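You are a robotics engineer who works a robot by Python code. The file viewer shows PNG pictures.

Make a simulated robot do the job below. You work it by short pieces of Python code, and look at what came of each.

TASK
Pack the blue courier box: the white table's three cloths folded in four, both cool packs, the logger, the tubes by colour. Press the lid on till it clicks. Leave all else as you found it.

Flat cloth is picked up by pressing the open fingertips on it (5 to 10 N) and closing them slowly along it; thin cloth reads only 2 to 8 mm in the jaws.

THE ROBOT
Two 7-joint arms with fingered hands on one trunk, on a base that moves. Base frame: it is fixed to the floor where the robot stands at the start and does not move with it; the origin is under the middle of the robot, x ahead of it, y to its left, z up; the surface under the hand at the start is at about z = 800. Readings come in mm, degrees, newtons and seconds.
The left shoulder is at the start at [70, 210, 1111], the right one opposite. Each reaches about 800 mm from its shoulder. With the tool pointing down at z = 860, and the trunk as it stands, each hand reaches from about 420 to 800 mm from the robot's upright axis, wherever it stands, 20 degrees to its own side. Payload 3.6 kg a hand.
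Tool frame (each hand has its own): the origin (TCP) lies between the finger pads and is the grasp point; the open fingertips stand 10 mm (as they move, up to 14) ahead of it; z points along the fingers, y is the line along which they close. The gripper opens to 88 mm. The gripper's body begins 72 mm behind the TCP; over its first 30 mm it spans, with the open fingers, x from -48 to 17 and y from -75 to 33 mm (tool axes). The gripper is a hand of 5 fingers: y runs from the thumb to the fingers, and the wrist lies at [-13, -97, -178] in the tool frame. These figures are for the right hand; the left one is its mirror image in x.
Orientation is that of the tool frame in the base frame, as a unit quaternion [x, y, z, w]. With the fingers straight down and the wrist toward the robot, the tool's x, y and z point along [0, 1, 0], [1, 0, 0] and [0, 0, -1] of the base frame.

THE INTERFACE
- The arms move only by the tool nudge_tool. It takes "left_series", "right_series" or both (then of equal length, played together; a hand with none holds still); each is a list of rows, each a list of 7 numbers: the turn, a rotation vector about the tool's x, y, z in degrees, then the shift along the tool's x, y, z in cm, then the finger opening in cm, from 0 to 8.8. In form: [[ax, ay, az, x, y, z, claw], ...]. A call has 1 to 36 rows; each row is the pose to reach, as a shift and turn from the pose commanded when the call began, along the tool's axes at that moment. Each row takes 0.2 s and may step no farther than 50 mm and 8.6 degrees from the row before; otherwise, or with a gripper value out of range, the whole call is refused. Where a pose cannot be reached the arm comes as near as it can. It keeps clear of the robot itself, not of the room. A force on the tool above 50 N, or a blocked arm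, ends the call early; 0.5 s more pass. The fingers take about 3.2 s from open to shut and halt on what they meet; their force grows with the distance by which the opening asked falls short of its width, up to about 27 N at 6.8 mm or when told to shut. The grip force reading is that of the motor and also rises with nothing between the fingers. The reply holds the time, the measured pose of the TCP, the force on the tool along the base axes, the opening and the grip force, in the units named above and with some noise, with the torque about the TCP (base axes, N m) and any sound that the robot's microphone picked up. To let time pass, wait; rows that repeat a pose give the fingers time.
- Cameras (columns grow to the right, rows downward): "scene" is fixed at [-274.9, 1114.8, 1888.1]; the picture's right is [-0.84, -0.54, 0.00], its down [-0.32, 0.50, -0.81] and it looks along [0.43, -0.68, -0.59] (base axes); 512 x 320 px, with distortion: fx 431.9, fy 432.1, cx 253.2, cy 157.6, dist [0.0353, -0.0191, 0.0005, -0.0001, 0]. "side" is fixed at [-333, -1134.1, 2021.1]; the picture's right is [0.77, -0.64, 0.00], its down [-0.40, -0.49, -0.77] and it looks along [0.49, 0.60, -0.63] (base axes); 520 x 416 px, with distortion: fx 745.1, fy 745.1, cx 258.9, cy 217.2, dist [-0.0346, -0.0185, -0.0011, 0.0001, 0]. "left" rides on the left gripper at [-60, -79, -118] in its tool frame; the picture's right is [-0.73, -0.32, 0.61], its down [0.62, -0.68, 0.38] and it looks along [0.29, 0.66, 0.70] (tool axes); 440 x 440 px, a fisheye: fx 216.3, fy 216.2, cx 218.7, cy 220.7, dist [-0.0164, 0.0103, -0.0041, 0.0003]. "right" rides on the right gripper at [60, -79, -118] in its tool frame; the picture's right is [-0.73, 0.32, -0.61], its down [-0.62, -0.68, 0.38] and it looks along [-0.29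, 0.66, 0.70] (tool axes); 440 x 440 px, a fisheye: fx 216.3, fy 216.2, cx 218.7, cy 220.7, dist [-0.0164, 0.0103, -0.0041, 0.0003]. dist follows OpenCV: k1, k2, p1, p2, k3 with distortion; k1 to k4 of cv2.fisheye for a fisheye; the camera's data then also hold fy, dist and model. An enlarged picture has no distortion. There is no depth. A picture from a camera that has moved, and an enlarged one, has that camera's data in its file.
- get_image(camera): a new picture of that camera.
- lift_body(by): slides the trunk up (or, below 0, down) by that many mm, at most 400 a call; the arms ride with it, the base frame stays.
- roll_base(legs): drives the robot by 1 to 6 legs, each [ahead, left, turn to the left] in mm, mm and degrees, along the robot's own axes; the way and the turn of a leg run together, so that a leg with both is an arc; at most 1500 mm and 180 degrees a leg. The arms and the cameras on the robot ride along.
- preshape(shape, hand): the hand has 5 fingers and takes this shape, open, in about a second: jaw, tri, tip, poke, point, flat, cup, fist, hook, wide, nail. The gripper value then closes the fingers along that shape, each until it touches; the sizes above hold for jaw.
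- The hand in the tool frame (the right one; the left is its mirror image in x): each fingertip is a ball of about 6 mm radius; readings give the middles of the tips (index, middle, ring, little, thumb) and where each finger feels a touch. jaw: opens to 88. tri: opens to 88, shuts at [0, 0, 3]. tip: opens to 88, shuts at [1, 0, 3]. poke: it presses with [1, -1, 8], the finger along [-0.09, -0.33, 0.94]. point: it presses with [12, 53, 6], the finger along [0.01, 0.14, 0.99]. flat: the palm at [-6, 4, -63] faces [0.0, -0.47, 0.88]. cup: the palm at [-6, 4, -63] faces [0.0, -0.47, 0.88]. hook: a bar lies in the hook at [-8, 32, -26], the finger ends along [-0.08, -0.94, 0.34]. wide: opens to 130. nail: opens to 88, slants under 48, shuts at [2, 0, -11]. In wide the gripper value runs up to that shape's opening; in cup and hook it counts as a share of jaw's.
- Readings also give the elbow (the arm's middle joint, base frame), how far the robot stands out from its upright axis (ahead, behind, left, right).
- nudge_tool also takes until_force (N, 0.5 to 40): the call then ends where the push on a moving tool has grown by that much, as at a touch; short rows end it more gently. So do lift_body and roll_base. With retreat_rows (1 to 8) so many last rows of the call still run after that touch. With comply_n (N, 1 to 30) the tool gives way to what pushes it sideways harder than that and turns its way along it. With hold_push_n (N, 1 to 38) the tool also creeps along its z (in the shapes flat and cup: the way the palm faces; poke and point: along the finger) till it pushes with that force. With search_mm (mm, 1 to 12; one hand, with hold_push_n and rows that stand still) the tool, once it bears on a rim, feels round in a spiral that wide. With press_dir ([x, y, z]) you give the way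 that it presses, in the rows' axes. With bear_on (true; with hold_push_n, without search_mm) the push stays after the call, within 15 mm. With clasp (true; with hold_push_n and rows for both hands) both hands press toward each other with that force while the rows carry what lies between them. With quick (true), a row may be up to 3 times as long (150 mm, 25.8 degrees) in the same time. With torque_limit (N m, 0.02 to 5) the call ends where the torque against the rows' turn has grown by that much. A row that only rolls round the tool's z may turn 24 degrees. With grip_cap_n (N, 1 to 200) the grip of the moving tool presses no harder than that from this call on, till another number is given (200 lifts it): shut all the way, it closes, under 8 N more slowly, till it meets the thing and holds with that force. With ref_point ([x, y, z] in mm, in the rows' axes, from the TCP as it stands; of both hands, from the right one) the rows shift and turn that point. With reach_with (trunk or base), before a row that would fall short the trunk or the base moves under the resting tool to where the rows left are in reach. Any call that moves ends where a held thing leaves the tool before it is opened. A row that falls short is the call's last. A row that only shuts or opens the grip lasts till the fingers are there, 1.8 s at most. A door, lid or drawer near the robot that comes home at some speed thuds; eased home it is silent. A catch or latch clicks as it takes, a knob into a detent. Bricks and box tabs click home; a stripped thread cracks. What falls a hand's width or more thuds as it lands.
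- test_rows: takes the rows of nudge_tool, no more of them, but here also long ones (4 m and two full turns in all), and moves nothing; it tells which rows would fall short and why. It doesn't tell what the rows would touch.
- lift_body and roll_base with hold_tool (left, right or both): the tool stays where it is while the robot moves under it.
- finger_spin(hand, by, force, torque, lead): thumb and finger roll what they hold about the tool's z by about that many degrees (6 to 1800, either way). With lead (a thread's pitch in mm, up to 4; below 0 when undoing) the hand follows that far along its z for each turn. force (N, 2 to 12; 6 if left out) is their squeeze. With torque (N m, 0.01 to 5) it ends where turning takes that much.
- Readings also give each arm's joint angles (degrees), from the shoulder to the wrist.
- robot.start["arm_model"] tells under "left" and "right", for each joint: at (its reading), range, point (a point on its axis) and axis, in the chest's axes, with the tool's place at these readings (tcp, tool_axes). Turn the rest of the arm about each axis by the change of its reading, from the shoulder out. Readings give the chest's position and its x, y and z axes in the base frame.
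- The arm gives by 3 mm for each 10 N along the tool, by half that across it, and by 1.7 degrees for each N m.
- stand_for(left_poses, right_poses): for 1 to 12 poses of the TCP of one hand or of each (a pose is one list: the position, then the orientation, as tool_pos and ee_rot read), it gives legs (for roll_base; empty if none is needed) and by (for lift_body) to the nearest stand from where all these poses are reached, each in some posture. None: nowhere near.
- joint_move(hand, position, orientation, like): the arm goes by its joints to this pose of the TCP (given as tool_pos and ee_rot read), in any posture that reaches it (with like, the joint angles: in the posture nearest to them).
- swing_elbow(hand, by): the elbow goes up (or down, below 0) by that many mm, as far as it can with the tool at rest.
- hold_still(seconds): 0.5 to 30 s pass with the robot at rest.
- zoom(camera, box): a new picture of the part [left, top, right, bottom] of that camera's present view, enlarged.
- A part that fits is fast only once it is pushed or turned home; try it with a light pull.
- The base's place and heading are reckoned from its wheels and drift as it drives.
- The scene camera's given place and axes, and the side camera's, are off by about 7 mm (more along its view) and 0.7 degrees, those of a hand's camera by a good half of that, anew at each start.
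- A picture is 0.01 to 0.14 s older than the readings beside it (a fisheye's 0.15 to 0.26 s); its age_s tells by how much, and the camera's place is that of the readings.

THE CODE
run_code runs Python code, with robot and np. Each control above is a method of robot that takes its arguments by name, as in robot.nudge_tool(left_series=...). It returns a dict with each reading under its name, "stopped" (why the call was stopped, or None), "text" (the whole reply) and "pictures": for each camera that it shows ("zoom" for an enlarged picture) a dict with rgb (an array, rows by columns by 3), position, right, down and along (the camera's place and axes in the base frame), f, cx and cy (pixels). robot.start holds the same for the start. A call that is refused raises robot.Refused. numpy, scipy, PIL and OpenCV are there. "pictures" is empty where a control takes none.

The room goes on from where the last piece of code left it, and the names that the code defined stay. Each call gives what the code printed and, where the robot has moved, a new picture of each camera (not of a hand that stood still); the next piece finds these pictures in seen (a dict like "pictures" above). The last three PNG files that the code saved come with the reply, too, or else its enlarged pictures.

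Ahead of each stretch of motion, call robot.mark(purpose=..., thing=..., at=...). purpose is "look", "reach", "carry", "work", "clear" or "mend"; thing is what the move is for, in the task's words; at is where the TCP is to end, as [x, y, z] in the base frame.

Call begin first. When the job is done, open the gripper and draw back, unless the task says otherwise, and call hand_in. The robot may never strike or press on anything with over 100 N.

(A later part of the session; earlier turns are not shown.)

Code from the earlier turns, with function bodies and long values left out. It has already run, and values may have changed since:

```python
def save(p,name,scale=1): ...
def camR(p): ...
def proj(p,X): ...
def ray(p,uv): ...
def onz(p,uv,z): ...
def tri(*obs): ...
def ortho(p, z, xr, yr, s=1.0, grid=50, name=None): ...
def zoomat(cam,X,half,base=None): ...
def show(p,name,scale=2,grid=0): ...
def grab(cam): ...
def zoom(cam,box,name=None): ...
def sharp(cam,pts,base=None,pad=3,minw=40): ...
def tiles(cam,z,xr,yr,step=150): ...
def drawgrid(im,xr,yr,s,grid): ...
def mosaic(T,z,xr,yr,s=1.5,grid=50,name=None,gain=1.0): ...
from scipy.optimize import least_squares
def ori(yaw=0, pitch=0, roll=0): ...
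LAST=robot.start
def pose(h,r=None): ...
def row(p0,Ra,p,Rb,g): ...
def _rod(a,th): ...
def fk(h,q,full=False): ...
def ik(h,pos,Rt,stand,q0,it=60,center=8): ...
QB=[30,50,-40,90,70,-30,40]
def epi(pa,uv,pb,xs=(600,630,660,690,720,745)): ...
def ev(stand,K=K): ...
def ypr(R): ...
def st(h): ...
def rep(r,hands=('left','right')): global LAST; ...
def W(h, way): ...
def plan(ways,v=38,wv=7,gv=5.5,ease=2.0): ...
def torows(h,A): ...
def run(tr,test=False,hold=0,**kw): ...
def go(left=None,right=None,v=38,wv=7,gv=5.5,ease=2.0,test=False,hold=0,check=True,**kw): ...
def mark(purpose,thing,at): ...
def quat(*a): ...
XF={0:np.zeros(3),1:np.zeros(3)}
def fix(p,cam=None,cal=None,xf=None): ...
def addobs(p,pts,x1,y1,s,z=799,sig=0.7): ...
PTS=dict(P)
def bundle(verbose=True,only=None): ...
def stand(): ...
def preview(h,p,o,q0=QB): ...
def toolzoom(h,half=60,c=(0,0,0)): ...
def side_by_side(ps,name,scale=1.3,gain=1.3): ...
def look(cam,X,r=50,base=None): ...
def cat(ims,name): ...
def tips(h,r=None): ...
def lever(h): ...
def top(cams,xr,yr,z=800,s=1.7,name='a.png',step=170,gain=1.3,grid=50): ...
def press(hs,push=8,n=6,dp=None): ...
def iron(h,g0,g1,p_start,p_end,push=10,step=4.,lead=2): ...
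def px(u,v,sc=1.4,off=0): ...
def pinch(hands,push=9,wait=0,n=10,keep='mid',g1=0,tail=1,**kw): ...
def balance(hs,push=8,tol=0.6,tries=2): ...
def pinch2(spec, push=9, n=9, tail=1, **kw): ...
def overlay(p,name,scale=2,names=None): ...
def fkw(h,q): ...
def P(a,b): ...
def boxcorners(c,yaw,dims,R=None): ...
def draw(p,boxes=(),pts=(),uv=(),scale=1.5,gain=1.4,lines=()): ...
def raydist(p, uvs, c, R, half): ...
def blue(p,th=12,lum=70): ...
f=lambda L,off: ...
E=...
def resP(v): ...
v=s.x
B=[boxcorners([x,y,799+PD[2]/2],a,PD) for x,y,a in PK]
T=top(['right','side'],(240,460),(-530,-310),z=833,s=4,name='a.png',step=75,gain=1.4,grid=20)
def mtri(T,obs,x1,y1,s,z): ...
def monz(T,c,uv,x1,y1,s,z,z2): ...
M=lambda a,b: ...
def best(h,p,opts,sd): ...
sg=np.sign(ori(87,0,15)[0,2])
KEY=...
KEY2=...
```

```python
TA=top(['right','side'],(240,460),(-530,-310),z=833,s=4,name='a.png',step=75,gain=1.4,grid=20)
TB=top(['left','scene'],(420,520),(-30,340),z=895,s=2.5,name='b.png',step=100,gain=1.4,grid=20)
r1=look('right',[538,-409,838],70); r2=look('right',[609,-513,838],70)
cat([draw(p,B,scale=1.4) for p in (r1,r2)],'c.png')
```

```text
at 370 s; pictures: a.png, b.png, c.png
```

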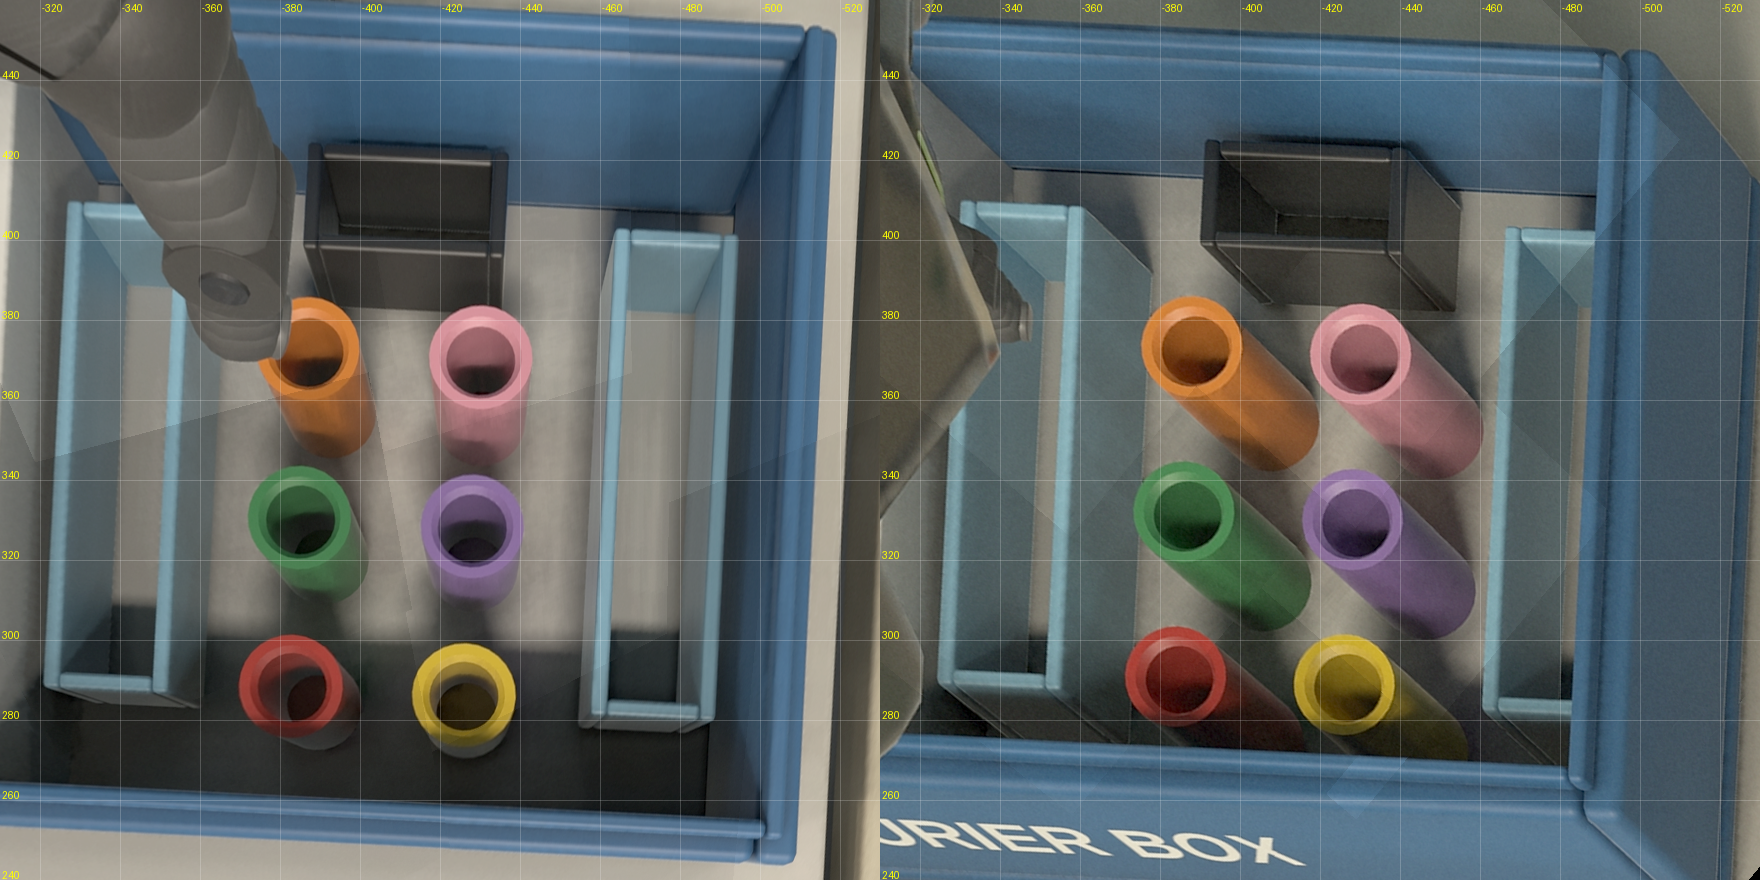

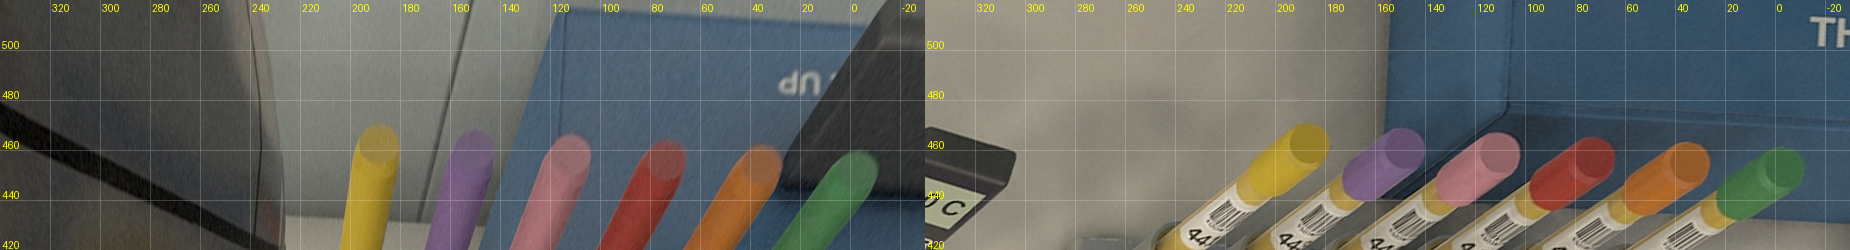

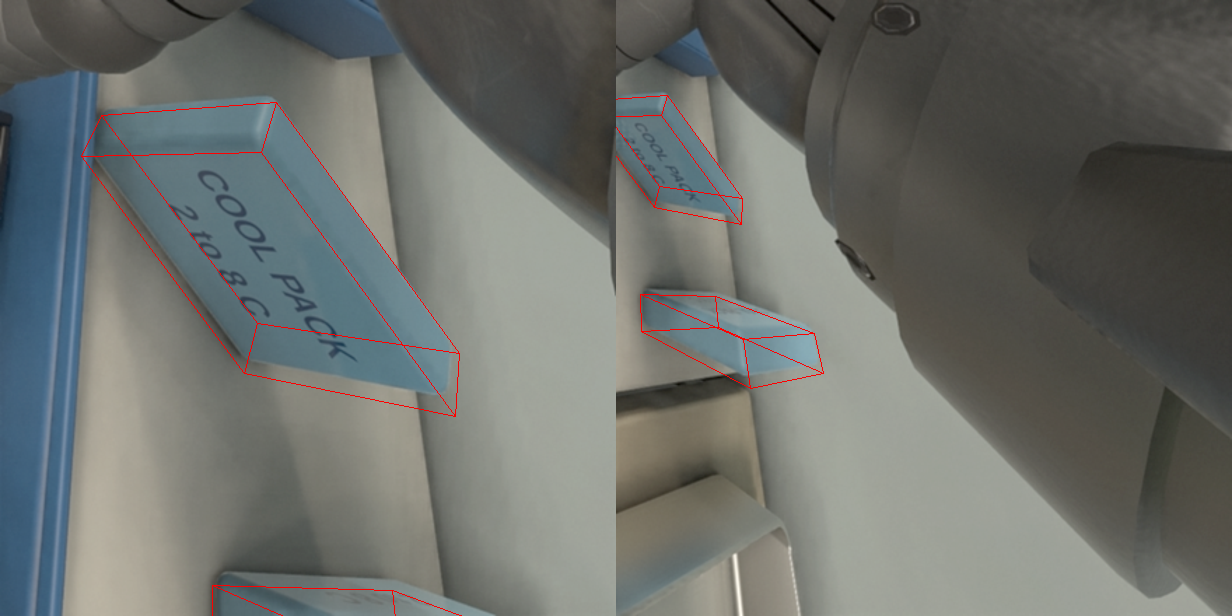

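```python
for z in (1270,1320):
  for o in [(-3,0,-25),(-3,0,-12),(-3,0,0),(-3,0,12),(-93,0,0)]:
    out=[]
    for p in [(413,-415,868),(413,-415,935)]:
        q,e,m,el=ik('left',p,ori(*o),(-17,-197,0,z),QB); out.append((np.round(q).astype(int).tolist(),round(e),round(m),el.round().tolist()))
    print(z,o,out)
l1=look('scene',[477,301,835],55); l2=look('side',[477,301,835],55); l3=look('left',[477,301,835],55)
LB=[boxcorners([477,301.5,834],-17,[14,38,70])]
cat([draw(p,LB,scale=1.3) for p in (l1,l2,l3)],'a.png')
```

```text
1270 (-3, 0, -25) [([33, -6, -73, 80, -1, -64, 85], 0, 17, [222.0, -47.0, 1022.0]), ([45, -4, -79, 90, 9, -73, 92], 0, 8, [268.0, -37.0, 1058.0])]
1270 (-3, 0, -12) [([38, -12, -77, 74, 1, -75, 82], 0, 6, [236.0, -79.0, 1043.0]), ([19, -23, -52, 83, -21, -81, 54], 1, 0, [158.0, -128.0, 1019.0])]
1270 (-3, 0, 0) [([30, -23, -66, 65, -15, -81, 66], 0, 0, [197.0, -129.0, 1040.0]), ([21, -23, -55, 79, -24, -81, 52], 27, 0, [164.0, -129.0, 1022.0])]
1270 (-3, 0, 12) [([61, -23, -105, 60, 30, -81, 89], 18, 0, [283.0, -133.0, 1131.0]), ([79, -23, -111, 70, 50, -81, 97], 20, 0, [315.0, -132.0, 1211.0])]
1270 (-93, 0, 0) [([59, -9, -90, 59, 80, -46, -32], 0, 14, [306.0, -62.0, 1116.0]), ([68, -6, -91, 69, 83, -48, -23], 0, 17, [330.0, -46.0, 1157.0])]
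1320 (-3, 0, -25) [([29, -8, -73, 71, -5, -55, 86], 0, 15, [205.0, -56.0, 1063.0]), ([35, -6, -74, 83, 1, -66, 86], 0, 15, [230.0, -44.0, 1077.0])]
1320 (-3, 0, -12) [([34, -14, -77, 64, -4, -66, 83], 0, 9, [217.0, -88.0, 1082.0]), ([41, -12, -78, 77, 3, -77, 83], 0, 4, [247.0, -76.0, 1101.0])]
1320 (-3, 0, 0) [([37, -22, -80, 54, -3, -73, 79], 0, 1, [221.0, -126.0, 1105.0]), ([26, -23, -61, 69, -20, -81, 61], 6, 0, [184.0, -130.0, 1083.0])]
1320 (-3, 0, 12) [([39, -23, -83, 51, -3, -80, 75], 29, 0, [242.0, -133.0, 1130.0]), ([29, -23, -66, 64, -19, -81, 60], 34, 0, [195.0, -131.0, 1090.0])]
1320 (-93, 0, 0) [([53, -13, -87, 47, 81, -43, -43], 0, 10, [284.0, -83.0, 1144.0]), ([61, -8, -90, 62, 80, -46, -30], 0, 15, [313.0, -57.0, 1176.0])]
at 370 s; pictures: a.png
```

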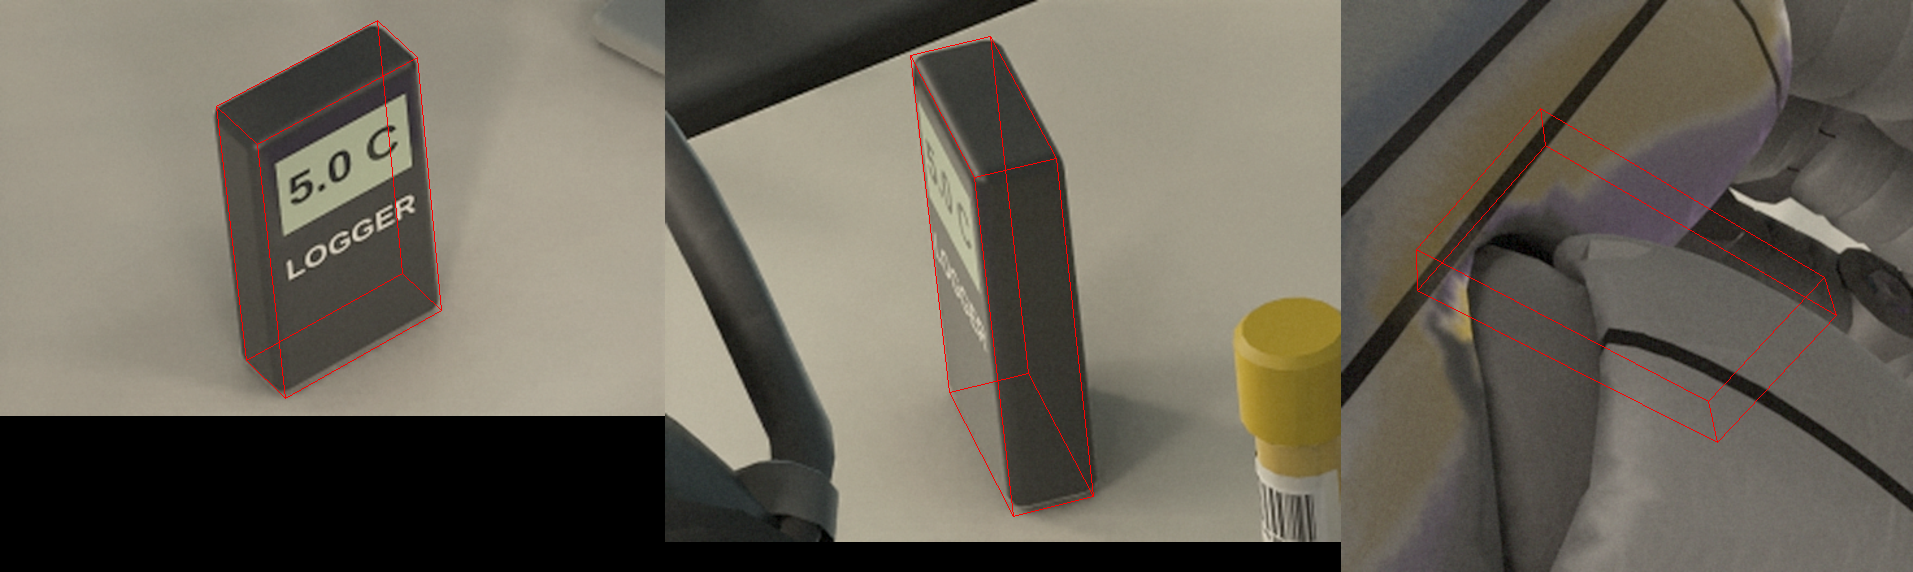

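```python
LG=np.array([477,303.5])
L=[[330,275,905,-22,4,-5,50],[440,300,918,-18,0,-18,40],[476,303.5,905,-17,0,-22,36],[477,303.5,861,-17,0,-22,36]]
go(left=L,test=True)
def testpath(h,ws):
    A=W(h,ws)[1:]; r=robot.test_rows(**{h+'_series':torows(h,A)}); print([l for l in r['text'].split('\n') if 'fingertips' not in l])
testpath('left',L+[[460,303,960,-17,0,-22],[400,150,970,-10,0,-22],[405,-100,985,-3,0,-22],[413,-253,990,-3,0,-22],[413,-253,925,-3,0,-22]])
```

```text
10 rows: ['every row is in reach']
['every row is in reach']
at 370 s; pictures: scene, side
```

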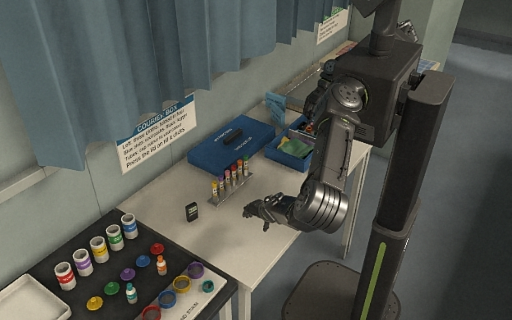

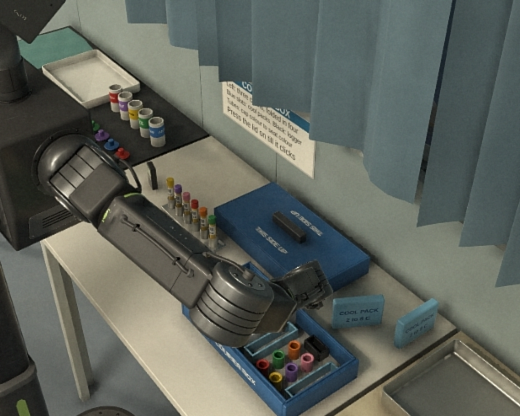

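```python
mark('reach','logger',[477,303.5,861])
go(left=L[:3],v=34)
l3=look('left',[477,303,840],50)
LB=[boxcorners([477,303.5,834],-17,[14,38,70])]
cat([draw(l3,LB,scale=1.8,gain=1.8)],'a.png')
```

```text
t 373.7 stopped: None base [-16.7, -34.8, -0.2] chest 1319.4
  left [475.3 303.8 905.2] ypr [-16.9  -0.1 -21.9] F [-1.1, 0.7, 0.0] w 36.7 gf 0.0 q [24, 63, -46, 82, 102, -36, -20]
  > left joints allow a turn about the tool's z of: [50.0, -10.0]
  > stops so far: 1, the hardest at 66 N
at 374 s; pictures: scene, left, side, a.png
```

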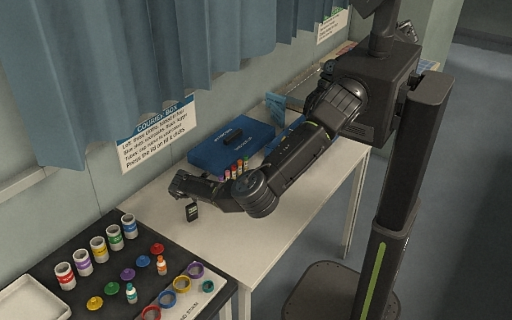

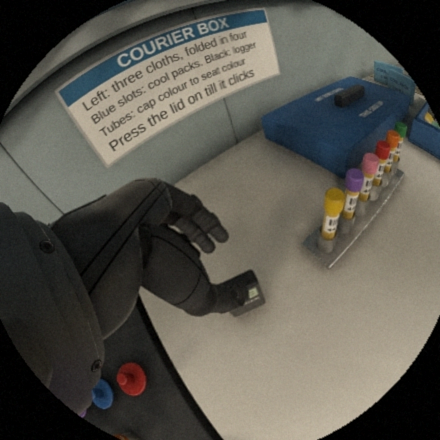

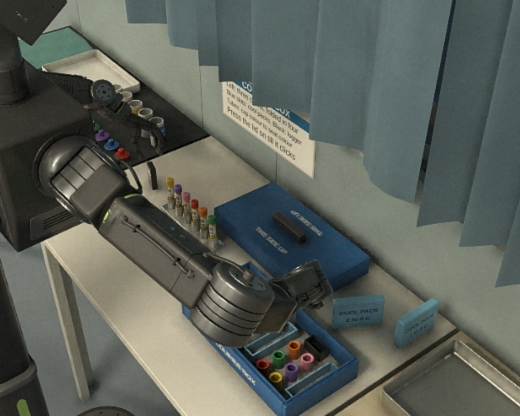

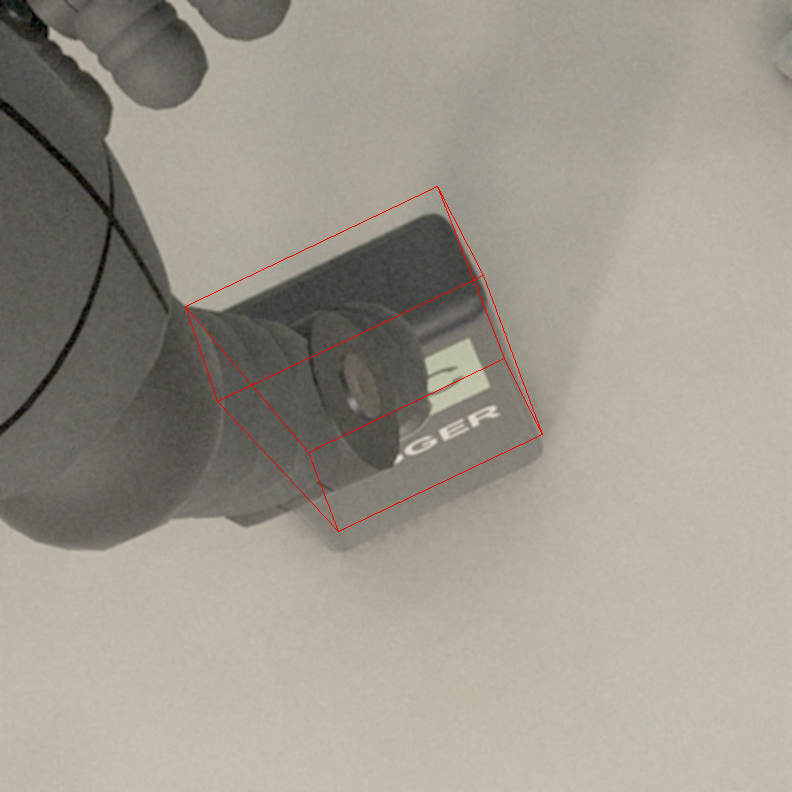

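```python
TL=tiles('left',895,(430,490),(-20,205),75)
im=mosaic(TL,895,(430,490),(-20,205),7,grid=10,gain=1.6); im.save('a.png')
```

```text
at 374 s; pictures: a.png
```

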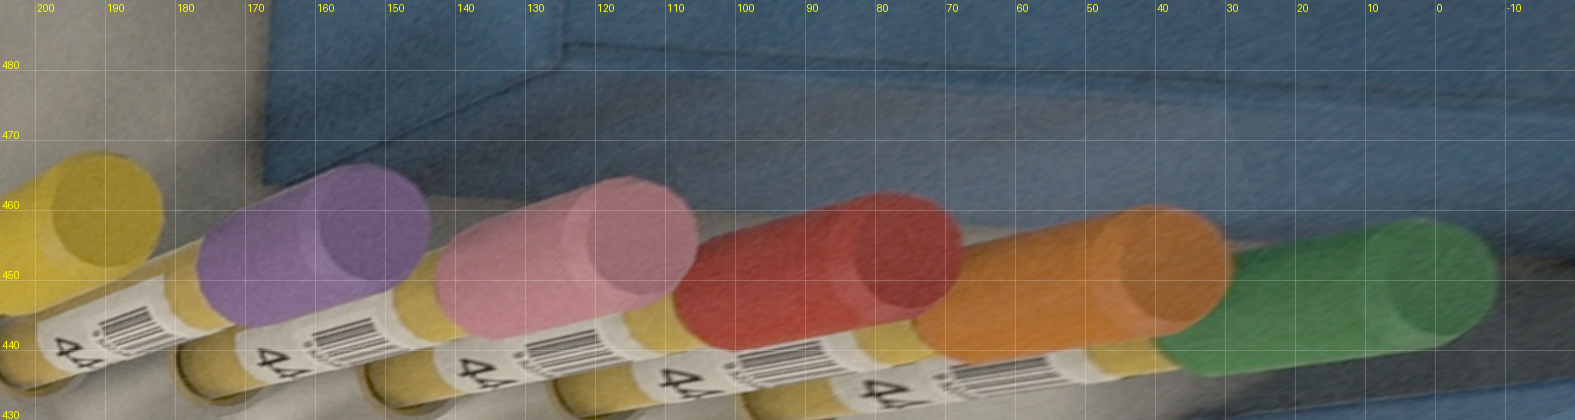

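```python
addobs(TL[0],{'cY':(108,210),'cV':(374,224),'cP':(641,238),'cR':(908,251),'cO':(1176,265),'cG':(1442,278)},490,205,7,z=895,sig=0.6)
addobs(T['right'][0],{'tO':(332.5,337.5),'tG':(323,507.5),'tR':(314,677),'A_fl':(95,205),'A_nl':(71,663),'A_nr':(163,667)},460,-310,4,z=833)
addobs(T['side'][0],{'tO':(311.5,345.5),'tG':(304,511),'tR':(295.5,676.5),'tP':(481,354),'tV':(472.5,519),'tY':(464.5,684.5),'A_fl':(95,214),'A_nl':(74,672),'A_nr':(166,676),'B_fl':(640,243),'B_nl':(619,700)},460,-310,4,z=833)
addobs(TA['right'][0],{'tG':(299.5,517),'tR':(291,686),'tP':(481,356.5),'tV':(472,526),'tY':(463.5,695),'A_fl':(83,218),'A_nl':(60,675),'A_nr':(153,680),'B_fl':(630,245),'B_nl':(608,701)},460,-310,4,z=833)
for n in ('tO','tG','tR','tP','tV','tY','A_fl','A_nl','A_nr','B_fl','B_nl'): PTS.pop(n,None)
zt=bundle(only=('c','t','A_','B_'))
```

```text
scene [-0.81, 0.28, -0.4] [2.7 0.4 0.9]
side [-0.01, -0.04, 0.05] [-2.6  1.9  4.3]
left [0.16, 0.21, -0.19] [-2.9 -1.5 -1.4]
right [0.1, 0.19, -0.28] [-3.1  1.   0.1]
table 798.4726537400189 cost 28.76722982227713 {0: [-2.17, -0.6, -0.32], 1: [-5.1, 1.55, -0.11], 2: [-3.03, 2.48, 0.04], 3: [0.0, 0.0, 0.0]}
A_fl [ 404.3 -330.4  833.1] [('ri', 0.2), ('si', 0.1), ('ri', 0.3)]
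A_nl [ 290.3 -324.6  832.4] [('ri', 0.2), ('si', 0.2), ('ri', 0.3)]
A_nr [ 289.3 -347.7  832.4] [('ri', 0.3), ('si', 0.1), ('ri', 0.4)]
B_fl [ 397.  -466.8  833.6] [('si', 0.0), ('ri', 0.0)]
B_nl [ 283.5 -461.4  832.9] [('si', 0.4), ('ri', 0.3)]
cG [450.7   0.5 894.4] [('le', 0.5), ('ri', 0.9), ('le', 1.9), ('ri', 0.5), ('si', 0.8), ('sc', 1.1), ('le', 0.3), ('le', 0.1)]
cO [452.6  38.5 894.6] [('le', 0.5), ('le', 1.7), ('ri', 0.6), ('si', 0.7), ('sc', 0.9), ('le', 0.1), ('le', 0.4)]
cP [456.4 114.4 894.3] [('sc', 0.2), ('le', 0.5), ('si', 0.9), ('le', 0.7), ('ri', 0.5), ('le', 0.5), ('le', 0.1)]
cR [454.4  76.5 894.3] [('sc', 0.4), ('le', 0.6), ('si', 0.6), ('le', 1.1), ('ri', 0.3), ('le', 0.4), ('le', 0.1)]
cV [458.2 152.5 894.3] [('sc', 0.5), ('le', 0.5), ('si', 0.8), ('le', 0.4), ('ri', 0.7), ('le', 0.4), ('le', 0.3)]
cY [460.  190.6 894.4] [('sc', 0.7), ('le', 1.0), ('si', 0.7), ('le', 0.7), ('ri', 0.8), ('le', 0.5), ('le', 0.3)]
tG [ 327.7 -385.5  837.6] [('ri', 0.2), ('si', 0.0), ('ri', 0.2)]
tO [ 368.7 -387.5  838. ] [('ri', 0.1), ('si', 0.1)]
tP [ 366.6 -429.7  838.1] [('si', 0.1), ('ri', 0.1)]
tR [ 286.4 -383.4  837.5] [('ri', 0.4), ('si', 0.1), ('ri', 0.3)]
tV [ 325.6 -427.6  837.9] [('si', 0.0), ('ri', 0.0)]
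tY [ 284.4 -425.5  837.7] [('si', 0.0), ('ri', 0.0)]
tabFL [747.7 405.8 798. ] [('sc', 1.0), ('si', 0.2), ('le', 0.7), ('ri', 0.2)]
tabFR [ 699.8 -553.8  798.1] [('sc', 0.4), ('ri', 0.6), ('si', 0.5), ('ri', 0.4)]
at 374 s; pictures: none, as the robot has not moved
```

```python
go(left=[[474.8,304.8,885,-17,0,-22,30],[474.6,305,861,-17,0,-22,26]],v=24)
go(left=[[474.6,305,861,-17,0,-22,4]],gv=5,ease=0.5,hold=2,grip_cap_n=12)
print(LAST['left_fingertips'])
l3=look('left',[474,305,845],50); l1=look('scene',[474,305,845],60)
LB=[boxcorners([474.4,305,834],-17,[14,38,70])]
cat([draw(p,LB,scale=1.4,gain=1.8) for p in (l3,l1)],'a.png')
```

```text
t 375.4 stopped: None base [-16.7, -34.8, -0.2] chest 1319.4
  left [474.3 304.4 861.3] ypr [-16.9   0.3 -22.3] F [-0.8, 0.7, -0.5] w 27.6 gf 0.0 q [22, 57, -44, 74, 105, -36, -29]
  > left joints allow a turn about the tool's z of: [50.0, -10.0]
  > stops so far: 1, the hardest at 66 N
t 377.2 stopped: None base [-16.7, -34.8, -0.2] chest 1319.4
  left [475.  305.3 860.9] ypr [-17.4  -0.2 -21.9] F [-0.6, 0.3, 0.7] w 11.6 gf 12.1 q [22, 57, -45, 73, 104, -36, -29]
  > left_mean force: [-0.6, 0.35, 0.64]
  > left_touch: [[-5.9, 7.3, 3.2], [9.3, 5.5, 3.0], [21.1, 6.6, 0.9], -, [-1.3, -9.1, 2.0]]
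  > right_mean force: [-0.39, -0.1, -0.86]
  > left joints allow a turn about the tool's z of: [50.0, -10.0]
  > stops so far: 1, the hardest at 66 N
[[-5.6, 12.1, 2.4], [11.0, 11.1, 3.1], [23.2, 8.6, -0.6], [34.9, 7.2, -10.4], [-1.4, -12.0, 2.0]]
at 377 s; pictures: scene, left, side, a.png
```

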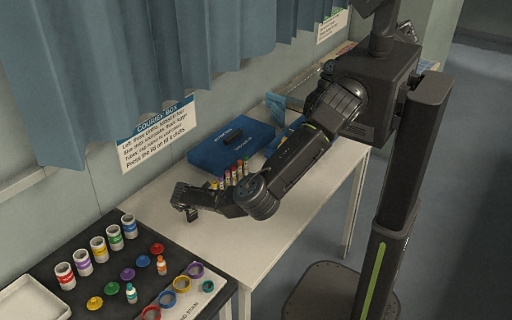

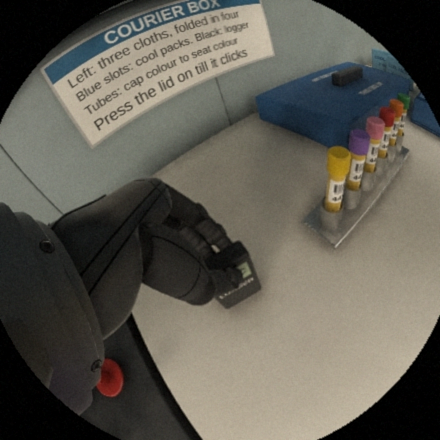

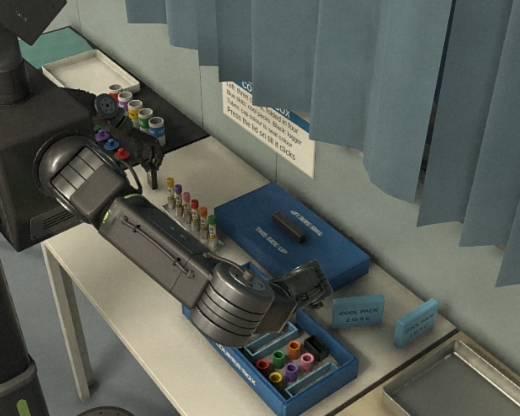

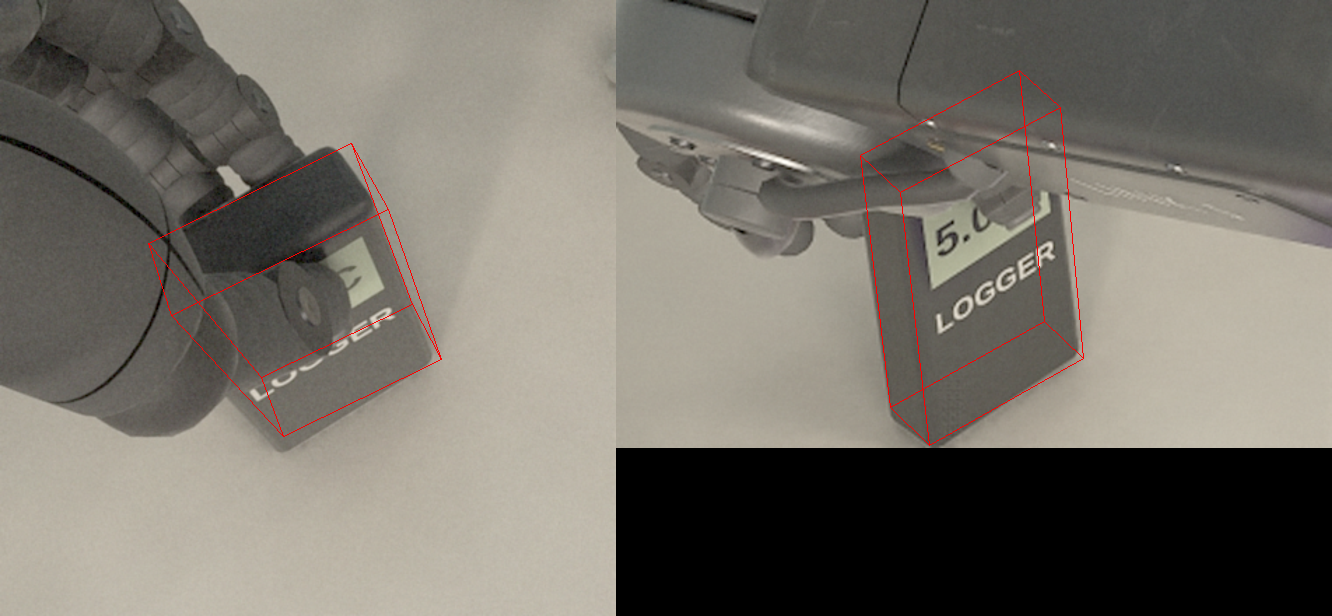

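```python
mark('carry','logger',[395,130,930])
go(left=[[474,305,890,-17,0,-22],[440,295,950,-14,0,-22],[385,260,985,-10,0,-22]],v=34)
mark('reach','cool packs',[333,-522,930])
rep(robot.roll_base(legs=[[0,-160,0]]))
rep(robot.lift_body(by=-52,hold_tool='right'))
STAND=4; XF[4]=np.zeros(3)
```

```text
t 379.4 stopped: None base [-16.7, -34.8, -0.2] chest 1319.4
  left [385.2 260.  985. ] ypr [ -9.8   0.3 -22.1] F [-0.4, 0.9, -0.6] w 10.3 gf 11.9 q [16, 88, -50, 120, 68, -19, 35]
  > left_touch: [[-4.7, 7.5, 3.1], [8.0, 7.0, 2.9], [23.1, 4.9, 0.3], -, [-0.4, -9.6, 2.0]]
  > left joints allow a turn about the tool's z of: [0.0, 0.0]
  > stops so far: 1, the hardest at 66 N
t 381.8 stopped: None base [-19.4, -192.0, -0.4] chest 1319.4
  left [385.2 101.6 985. ] ypr [-10.    0.2 -22.2] F [-0.9, 0.3, -0.6] w 10.3 gf 12.1 q [16, 88, -50, 120, 69, -19, 35]
  right [ 333.1 -520.7  929.4] ypr [76.1  2.1  0. ] F [-0.2, 0.0, -0.8] w 56.6 gf 0.0 q [28, 83, -65, 105, 120, -41, -83]
  > left_touch: [[-5.5, 6.9, 3.9], [8.6, 5.8, 2.8], [23.3, 5.3, 0.0], -, [0.3, -9.1, 2.2]]
  > stops so far: 1, the hardest at 66 N
t 383.4 stopped: None base [-19.4, -192.0, -0.4] chest 1267.8
  left [384.6 101.9 933.3] ypr [-10.    0.2 -22.2] F [-1.0, 0.8, -0.4] w 9.3 gf 12.1 q [16, 88, -50, 120, 69, -19, 35]
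  right [ 332.9 -520.6  929.3] ypr [76.1  2.2 -0.1] F [0.1, 0.0, -0.7] w 56.6 gf 0.1 q [32, 89, -62, 112, 121, -44, -79]
  > left_touch: [[-5.7, 7.3, 3.4], [9.0, 6.4, 4.0], [22.3, 6.0, 0.6], -, [0.9, -9.2, 2.3]]
  > stops so far: 1, the hardest at 66 N
at 383 s; pictures: scene, right, left, side
```

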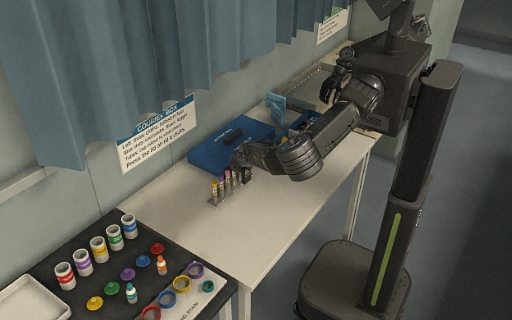

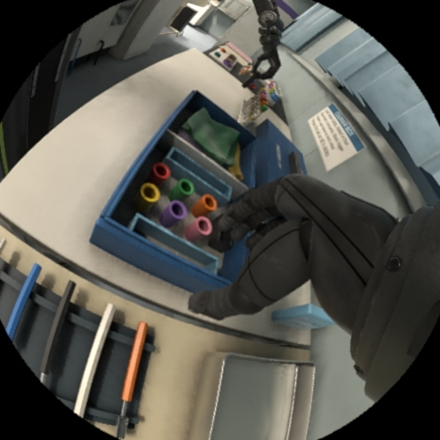

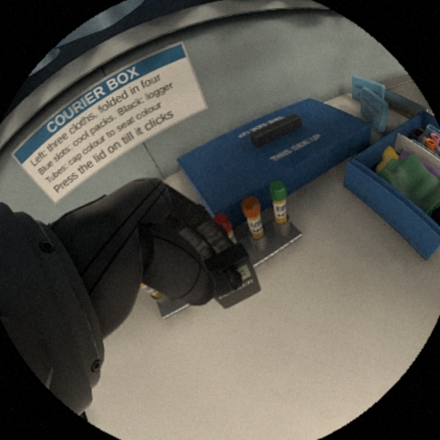

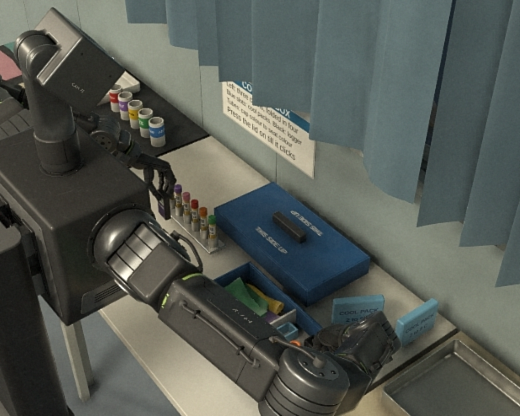

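```python
TR=tiles('right',838,(270,420),(-500,-315),75); TL=tiles('left',895,(430,490),(-20,100),60)
a=mosaic(TR,838,(270,420),(-500,-315),5,grid=20,gain=1.5); b=mosaic(TL,895,(430,490),(-20,100),7,grid=10,gain=1.6); cat([a,b],'a.png')
```

```text
at 383 s; pictures: a.png
```

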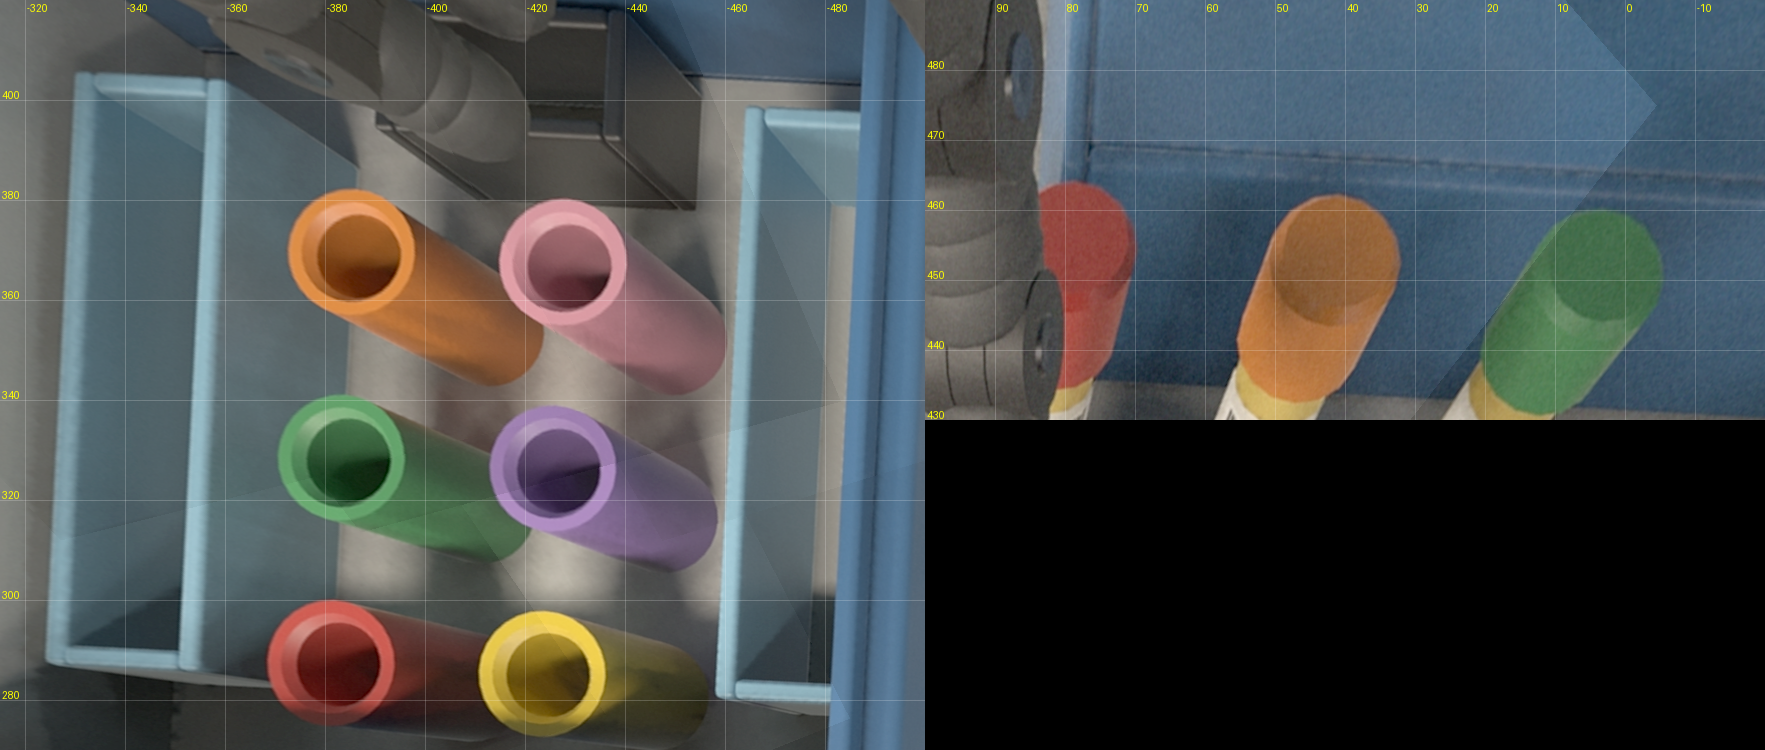

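```python
addobs(TR[0],{'tO':(351.5,252),'tP':(563,262),'tG':(341.5,458),'tV':(552.5,468.5),'tR':(331,662.5),'tY':(542.5,673.5),'A_fl':(95,92),'A_nl':(67,646),'A_nr':(181,652),'B_fl':(762,127),'B_nl':(735,680)},420,-315,5,z=838)
addobs(TL[0],{'cO':(1338-925,253),'cG':(1604-925,266)},490,100,7,z=895,sig=0.7)
zt=bundle(only=('c','t','A_','B_','lid'))
# refit packs in the new frame
E=[(k,fix(p),uv) for k,p,uv in E]
r1=fix(r1); r2=fix(r2)
E.append((0,r1,[px(u,v,1.4) for u,v in [(160,101),(240,97),(330,175),(420,300),(400,388),(300,368),(160,250),(210,318),(452,375)]]))
s=least_squares(resP,v,loss='soft_l1',diff_step=1e-4,x_scale=1.0); v=s.x; print(v.round(2),s.fun.round(1))
PK=[(v[0],v[1],v[2]),(v[3],v[4],v[5])]; PD=v[6:9]
B=[boxcorners([x,y,799+PD[2]/2],a,PD) for x,y,a in PK]
cat([draw(p,B,scale=1.4) for p in (r1,r2,look('right',[609,-507,838],70))],'c.png')
```

```text
scene [-0.81, 0.28, -0.41] [2.8 0.6 1. ]
side [-0.02, -0.05, 0.05] [-2.4  2.   4.4]
left [0.16, 0.21, -0.19] [-2.8 -1.3 -1.3]
right [0.1, 0.18, -0.28] [-3.3  1.1  0.2]
table 798.224241656409 cost 29.51574633612303 {0: [-0.55, 2.27, -0.41], 1: [-3.49, 4.42, -0.2], 2: [-1.45, 5.2, -0.04], 3: [1.62, 2.92, -0.08], 4: [0.0, 0.0, 0.0]}
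A_fl [ 405.1 -328.2  833.1] [('ri', 0.3), ('si', 0.2), ('ri', 0.3), ('ri', 0.3)]
A_nl [ 291.3 -322.3  832.7] [('ri', 0.1), ('si', 0.4), ('ri', 0.3), ('ri', 0.5)]
A_nr [ 290.3 -345.3  832.5] [('ri', 0.2), ('si', 0.2), ('ri', 0.5), ('ri', 0.3)]
B_fl [ 397.9 -464.5  833.1] [('si', 0.2), ('ri', 0.1), ('ri', 0.2)]
B_nl [ 284.5 -458.9  832.6] [('si', 0.5), ('ri', 0.2), ('ri', 0.3)]
cG [452.2   2.7 894.2] [('le', 0.5), ('ri', 0.9), ('le', 1.9), ('ri', 0.5), ('si', 0.8), ('sc', 1.1), ('le', 0.3), ('le', 0.1), ('le', 0.2)]
cO [454.2  40.8 894.3] [('le', 0.5), ('le', 1.7), ('ri', 0.6), ('si', 0.7), ('sc', 0.9), ('le', 0.1), ('le', 0.4), ('le', 0.2)]
cP [458.1 116.6 894. ] [('sc', 0.2), ('le', 0.5), ('si', 0.9), ('le', 0.7), ('ri', 0.5), ('le', 0.5), ('le', 0.1)]
cR [456.   78.7 894.1] [('sc', 0.4), ('le', 0.6), ('si', 0.6), ('le', 1.1), ('ri', 0.3), ('le', 0.4), ('le', 0.1)]
cV [459.9 154.6 894.1] [('sc', 0.5), ('le', 0.5), ('si', 0.8), ('le', 0.4), ('ri', 0.7), ('le', 0.4), ('le', 0.3)]
cY [461.8 192.8 894.1] [('sc', 0.7), ('le', 1.0), ('si', 0.7), ('le', 0.7), ('ri', 0.8), ('le', 0.5), ('le', 0.3)]
lidFL [696.7  62.  850.5] [('sc', 0.2), ('le', 0.5), ('ri', 0.3), ('le', 0.4), ('ri', 0.6), ('si', 0.2), ('le', 0.8)]
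lidFR [ 676.2 -305.8  850. ] [('sc', 0.2), ('ri', 0.2), ('si', 0.1)]
lidNR [ 488.5 -295.9  850. ] [('sc', 1.3), ('ri', 0.9), ('si', 0.5)]
tG [ 328.5 -383.2  837.6] [('ri', 0.2), ('si', 0.1), ('ri', 0.3), ('ri', 0.2)]
tO [ 369.6 -385.3  837.8] [('ri', 0.1), ('si', 0.1), ('ri', 0.2)]
tP [ 367.7 -427.4  837.6] [('si', 0.2), ('ri', 0.2), ('ri', 0.1)]
tR [ 287.4 -381.   837.5] [('ri', 0.4), ('si', 0.1), ('ri', 0.3), ('ri', 0.1)]
tV [ 326.5 -425.2  837.5] [('si', 0.2), ('ri', 0.1), ('ri', 0.2)]
tY [ 285.4 -423.1  837.3] [('si', 0.2), ('ri', 0.0), ('ri', 0.2)]
tabFL [749.8 407.5 797.7] [('sc', 1.0), ('si', 0.2), ('le', 0.7), ('ri', 0.2)]
tabFR [ 700.5 -551.9  797.8] [('sc', 0.4), ('ri', 0.7), ('si', 0.5), ('ri', 0.4)]
[ 537.6 -402.8  -32.7  608.4 -507.3   -2.8  108.4   19.4   78.6    2.7] [ 0.   0.1 -0.2  0.  -0.3  0.1  0.8 -0.5 -0.2 -0.1  0.3 -0.6 -0.5 -0.1
  0.2 -0.3 -0.5 -0.2 -0.4 -0.3  0.5 -0.5 -0.2 -0.1  1.   0.2 -0.6 -0.7
 -0.4 -0.1  0.2  0.8  2.3  1.7 -0.3 -0.9  0.2  0.  -0.   1.7  2.2  1.
  0.2 -0.1 -0.3 -0.3 -0.7  0.7  1.   1.  -0.8]
at 383 s; pictures: c.png
```

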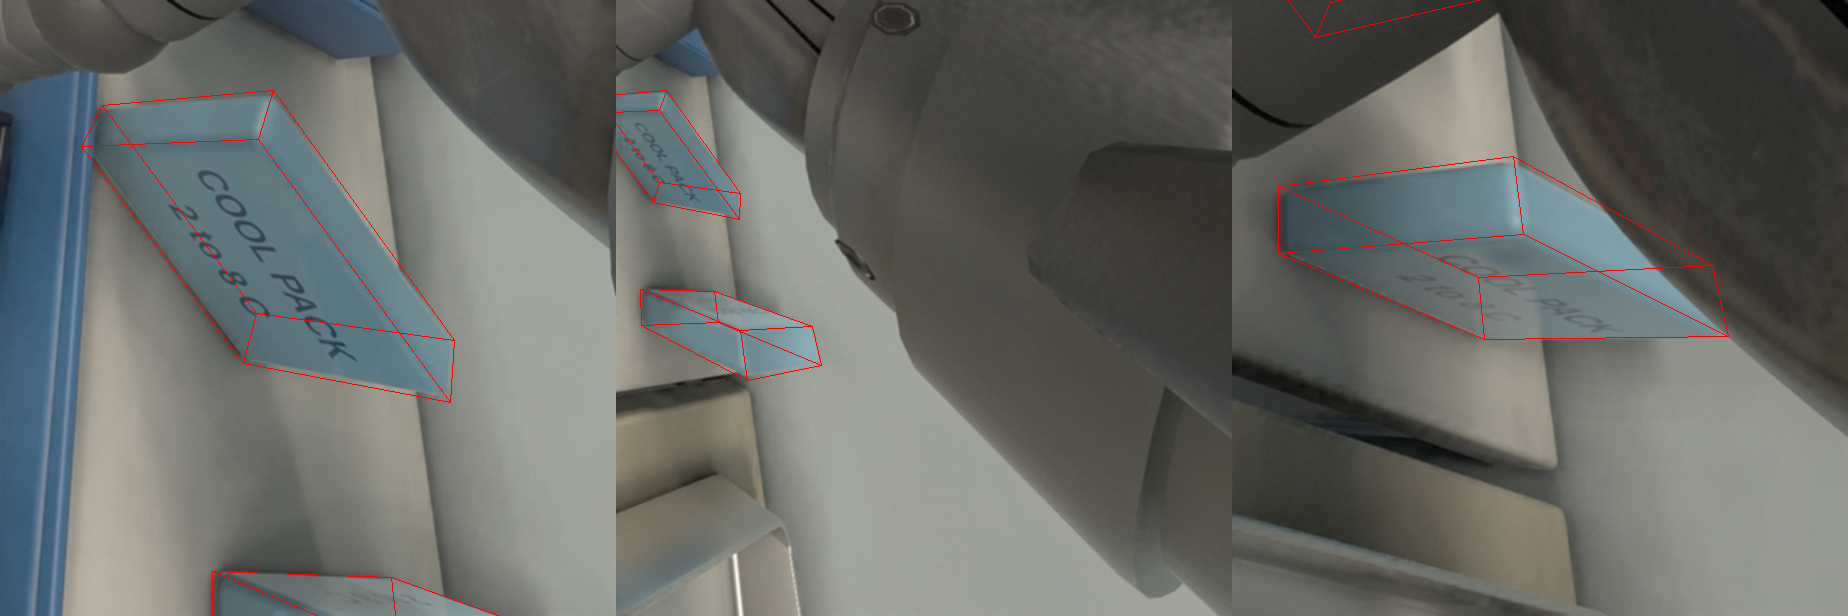

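```python
SA=np.array([347.7,-336.75]); SB=np.array([340.6,-473.2]); BY=-2.9
x,y,a=PK[0]
Rr=[[450,-460,925,64,0,-8,50],[x-6,y-3,912,a+90,0,-12,44],[x,y,890,a+90,0,-12,40],[x,y,863,a+90,0,-12,36]]
mark('reach','cool packs',Rr[-1])
go(right=Rr,v=32)
p=look('right',[x,y,850],70)
cat([draw(p,B,scale=1.6)],'c.png')
```

```text
t 386.6 stopped: None base [-19.4, -192.0, -0.4] chest 1267.4
  right [ 537.8 -402.4  863. ] ypr [ 57.3   0.  -11.8] F [0.8, -0.4, 0.1] w 37.4 gf 0.0 q [45, 48, -65, 86, 68, -40, -30]
  > left_touch: [[-5.7, 6.0, 3.9], [9.0, 6.8, 3.7], [22.8, 5.0, 0.7], -, [0.3, -8.4, 3.2]]
  > right joints allow a turn about the tool's z of: [110.0, -110.0]
  > stops so far: 1, the hardest at 66 N
at 387 s; pictures: scene, right, side, c.png
```

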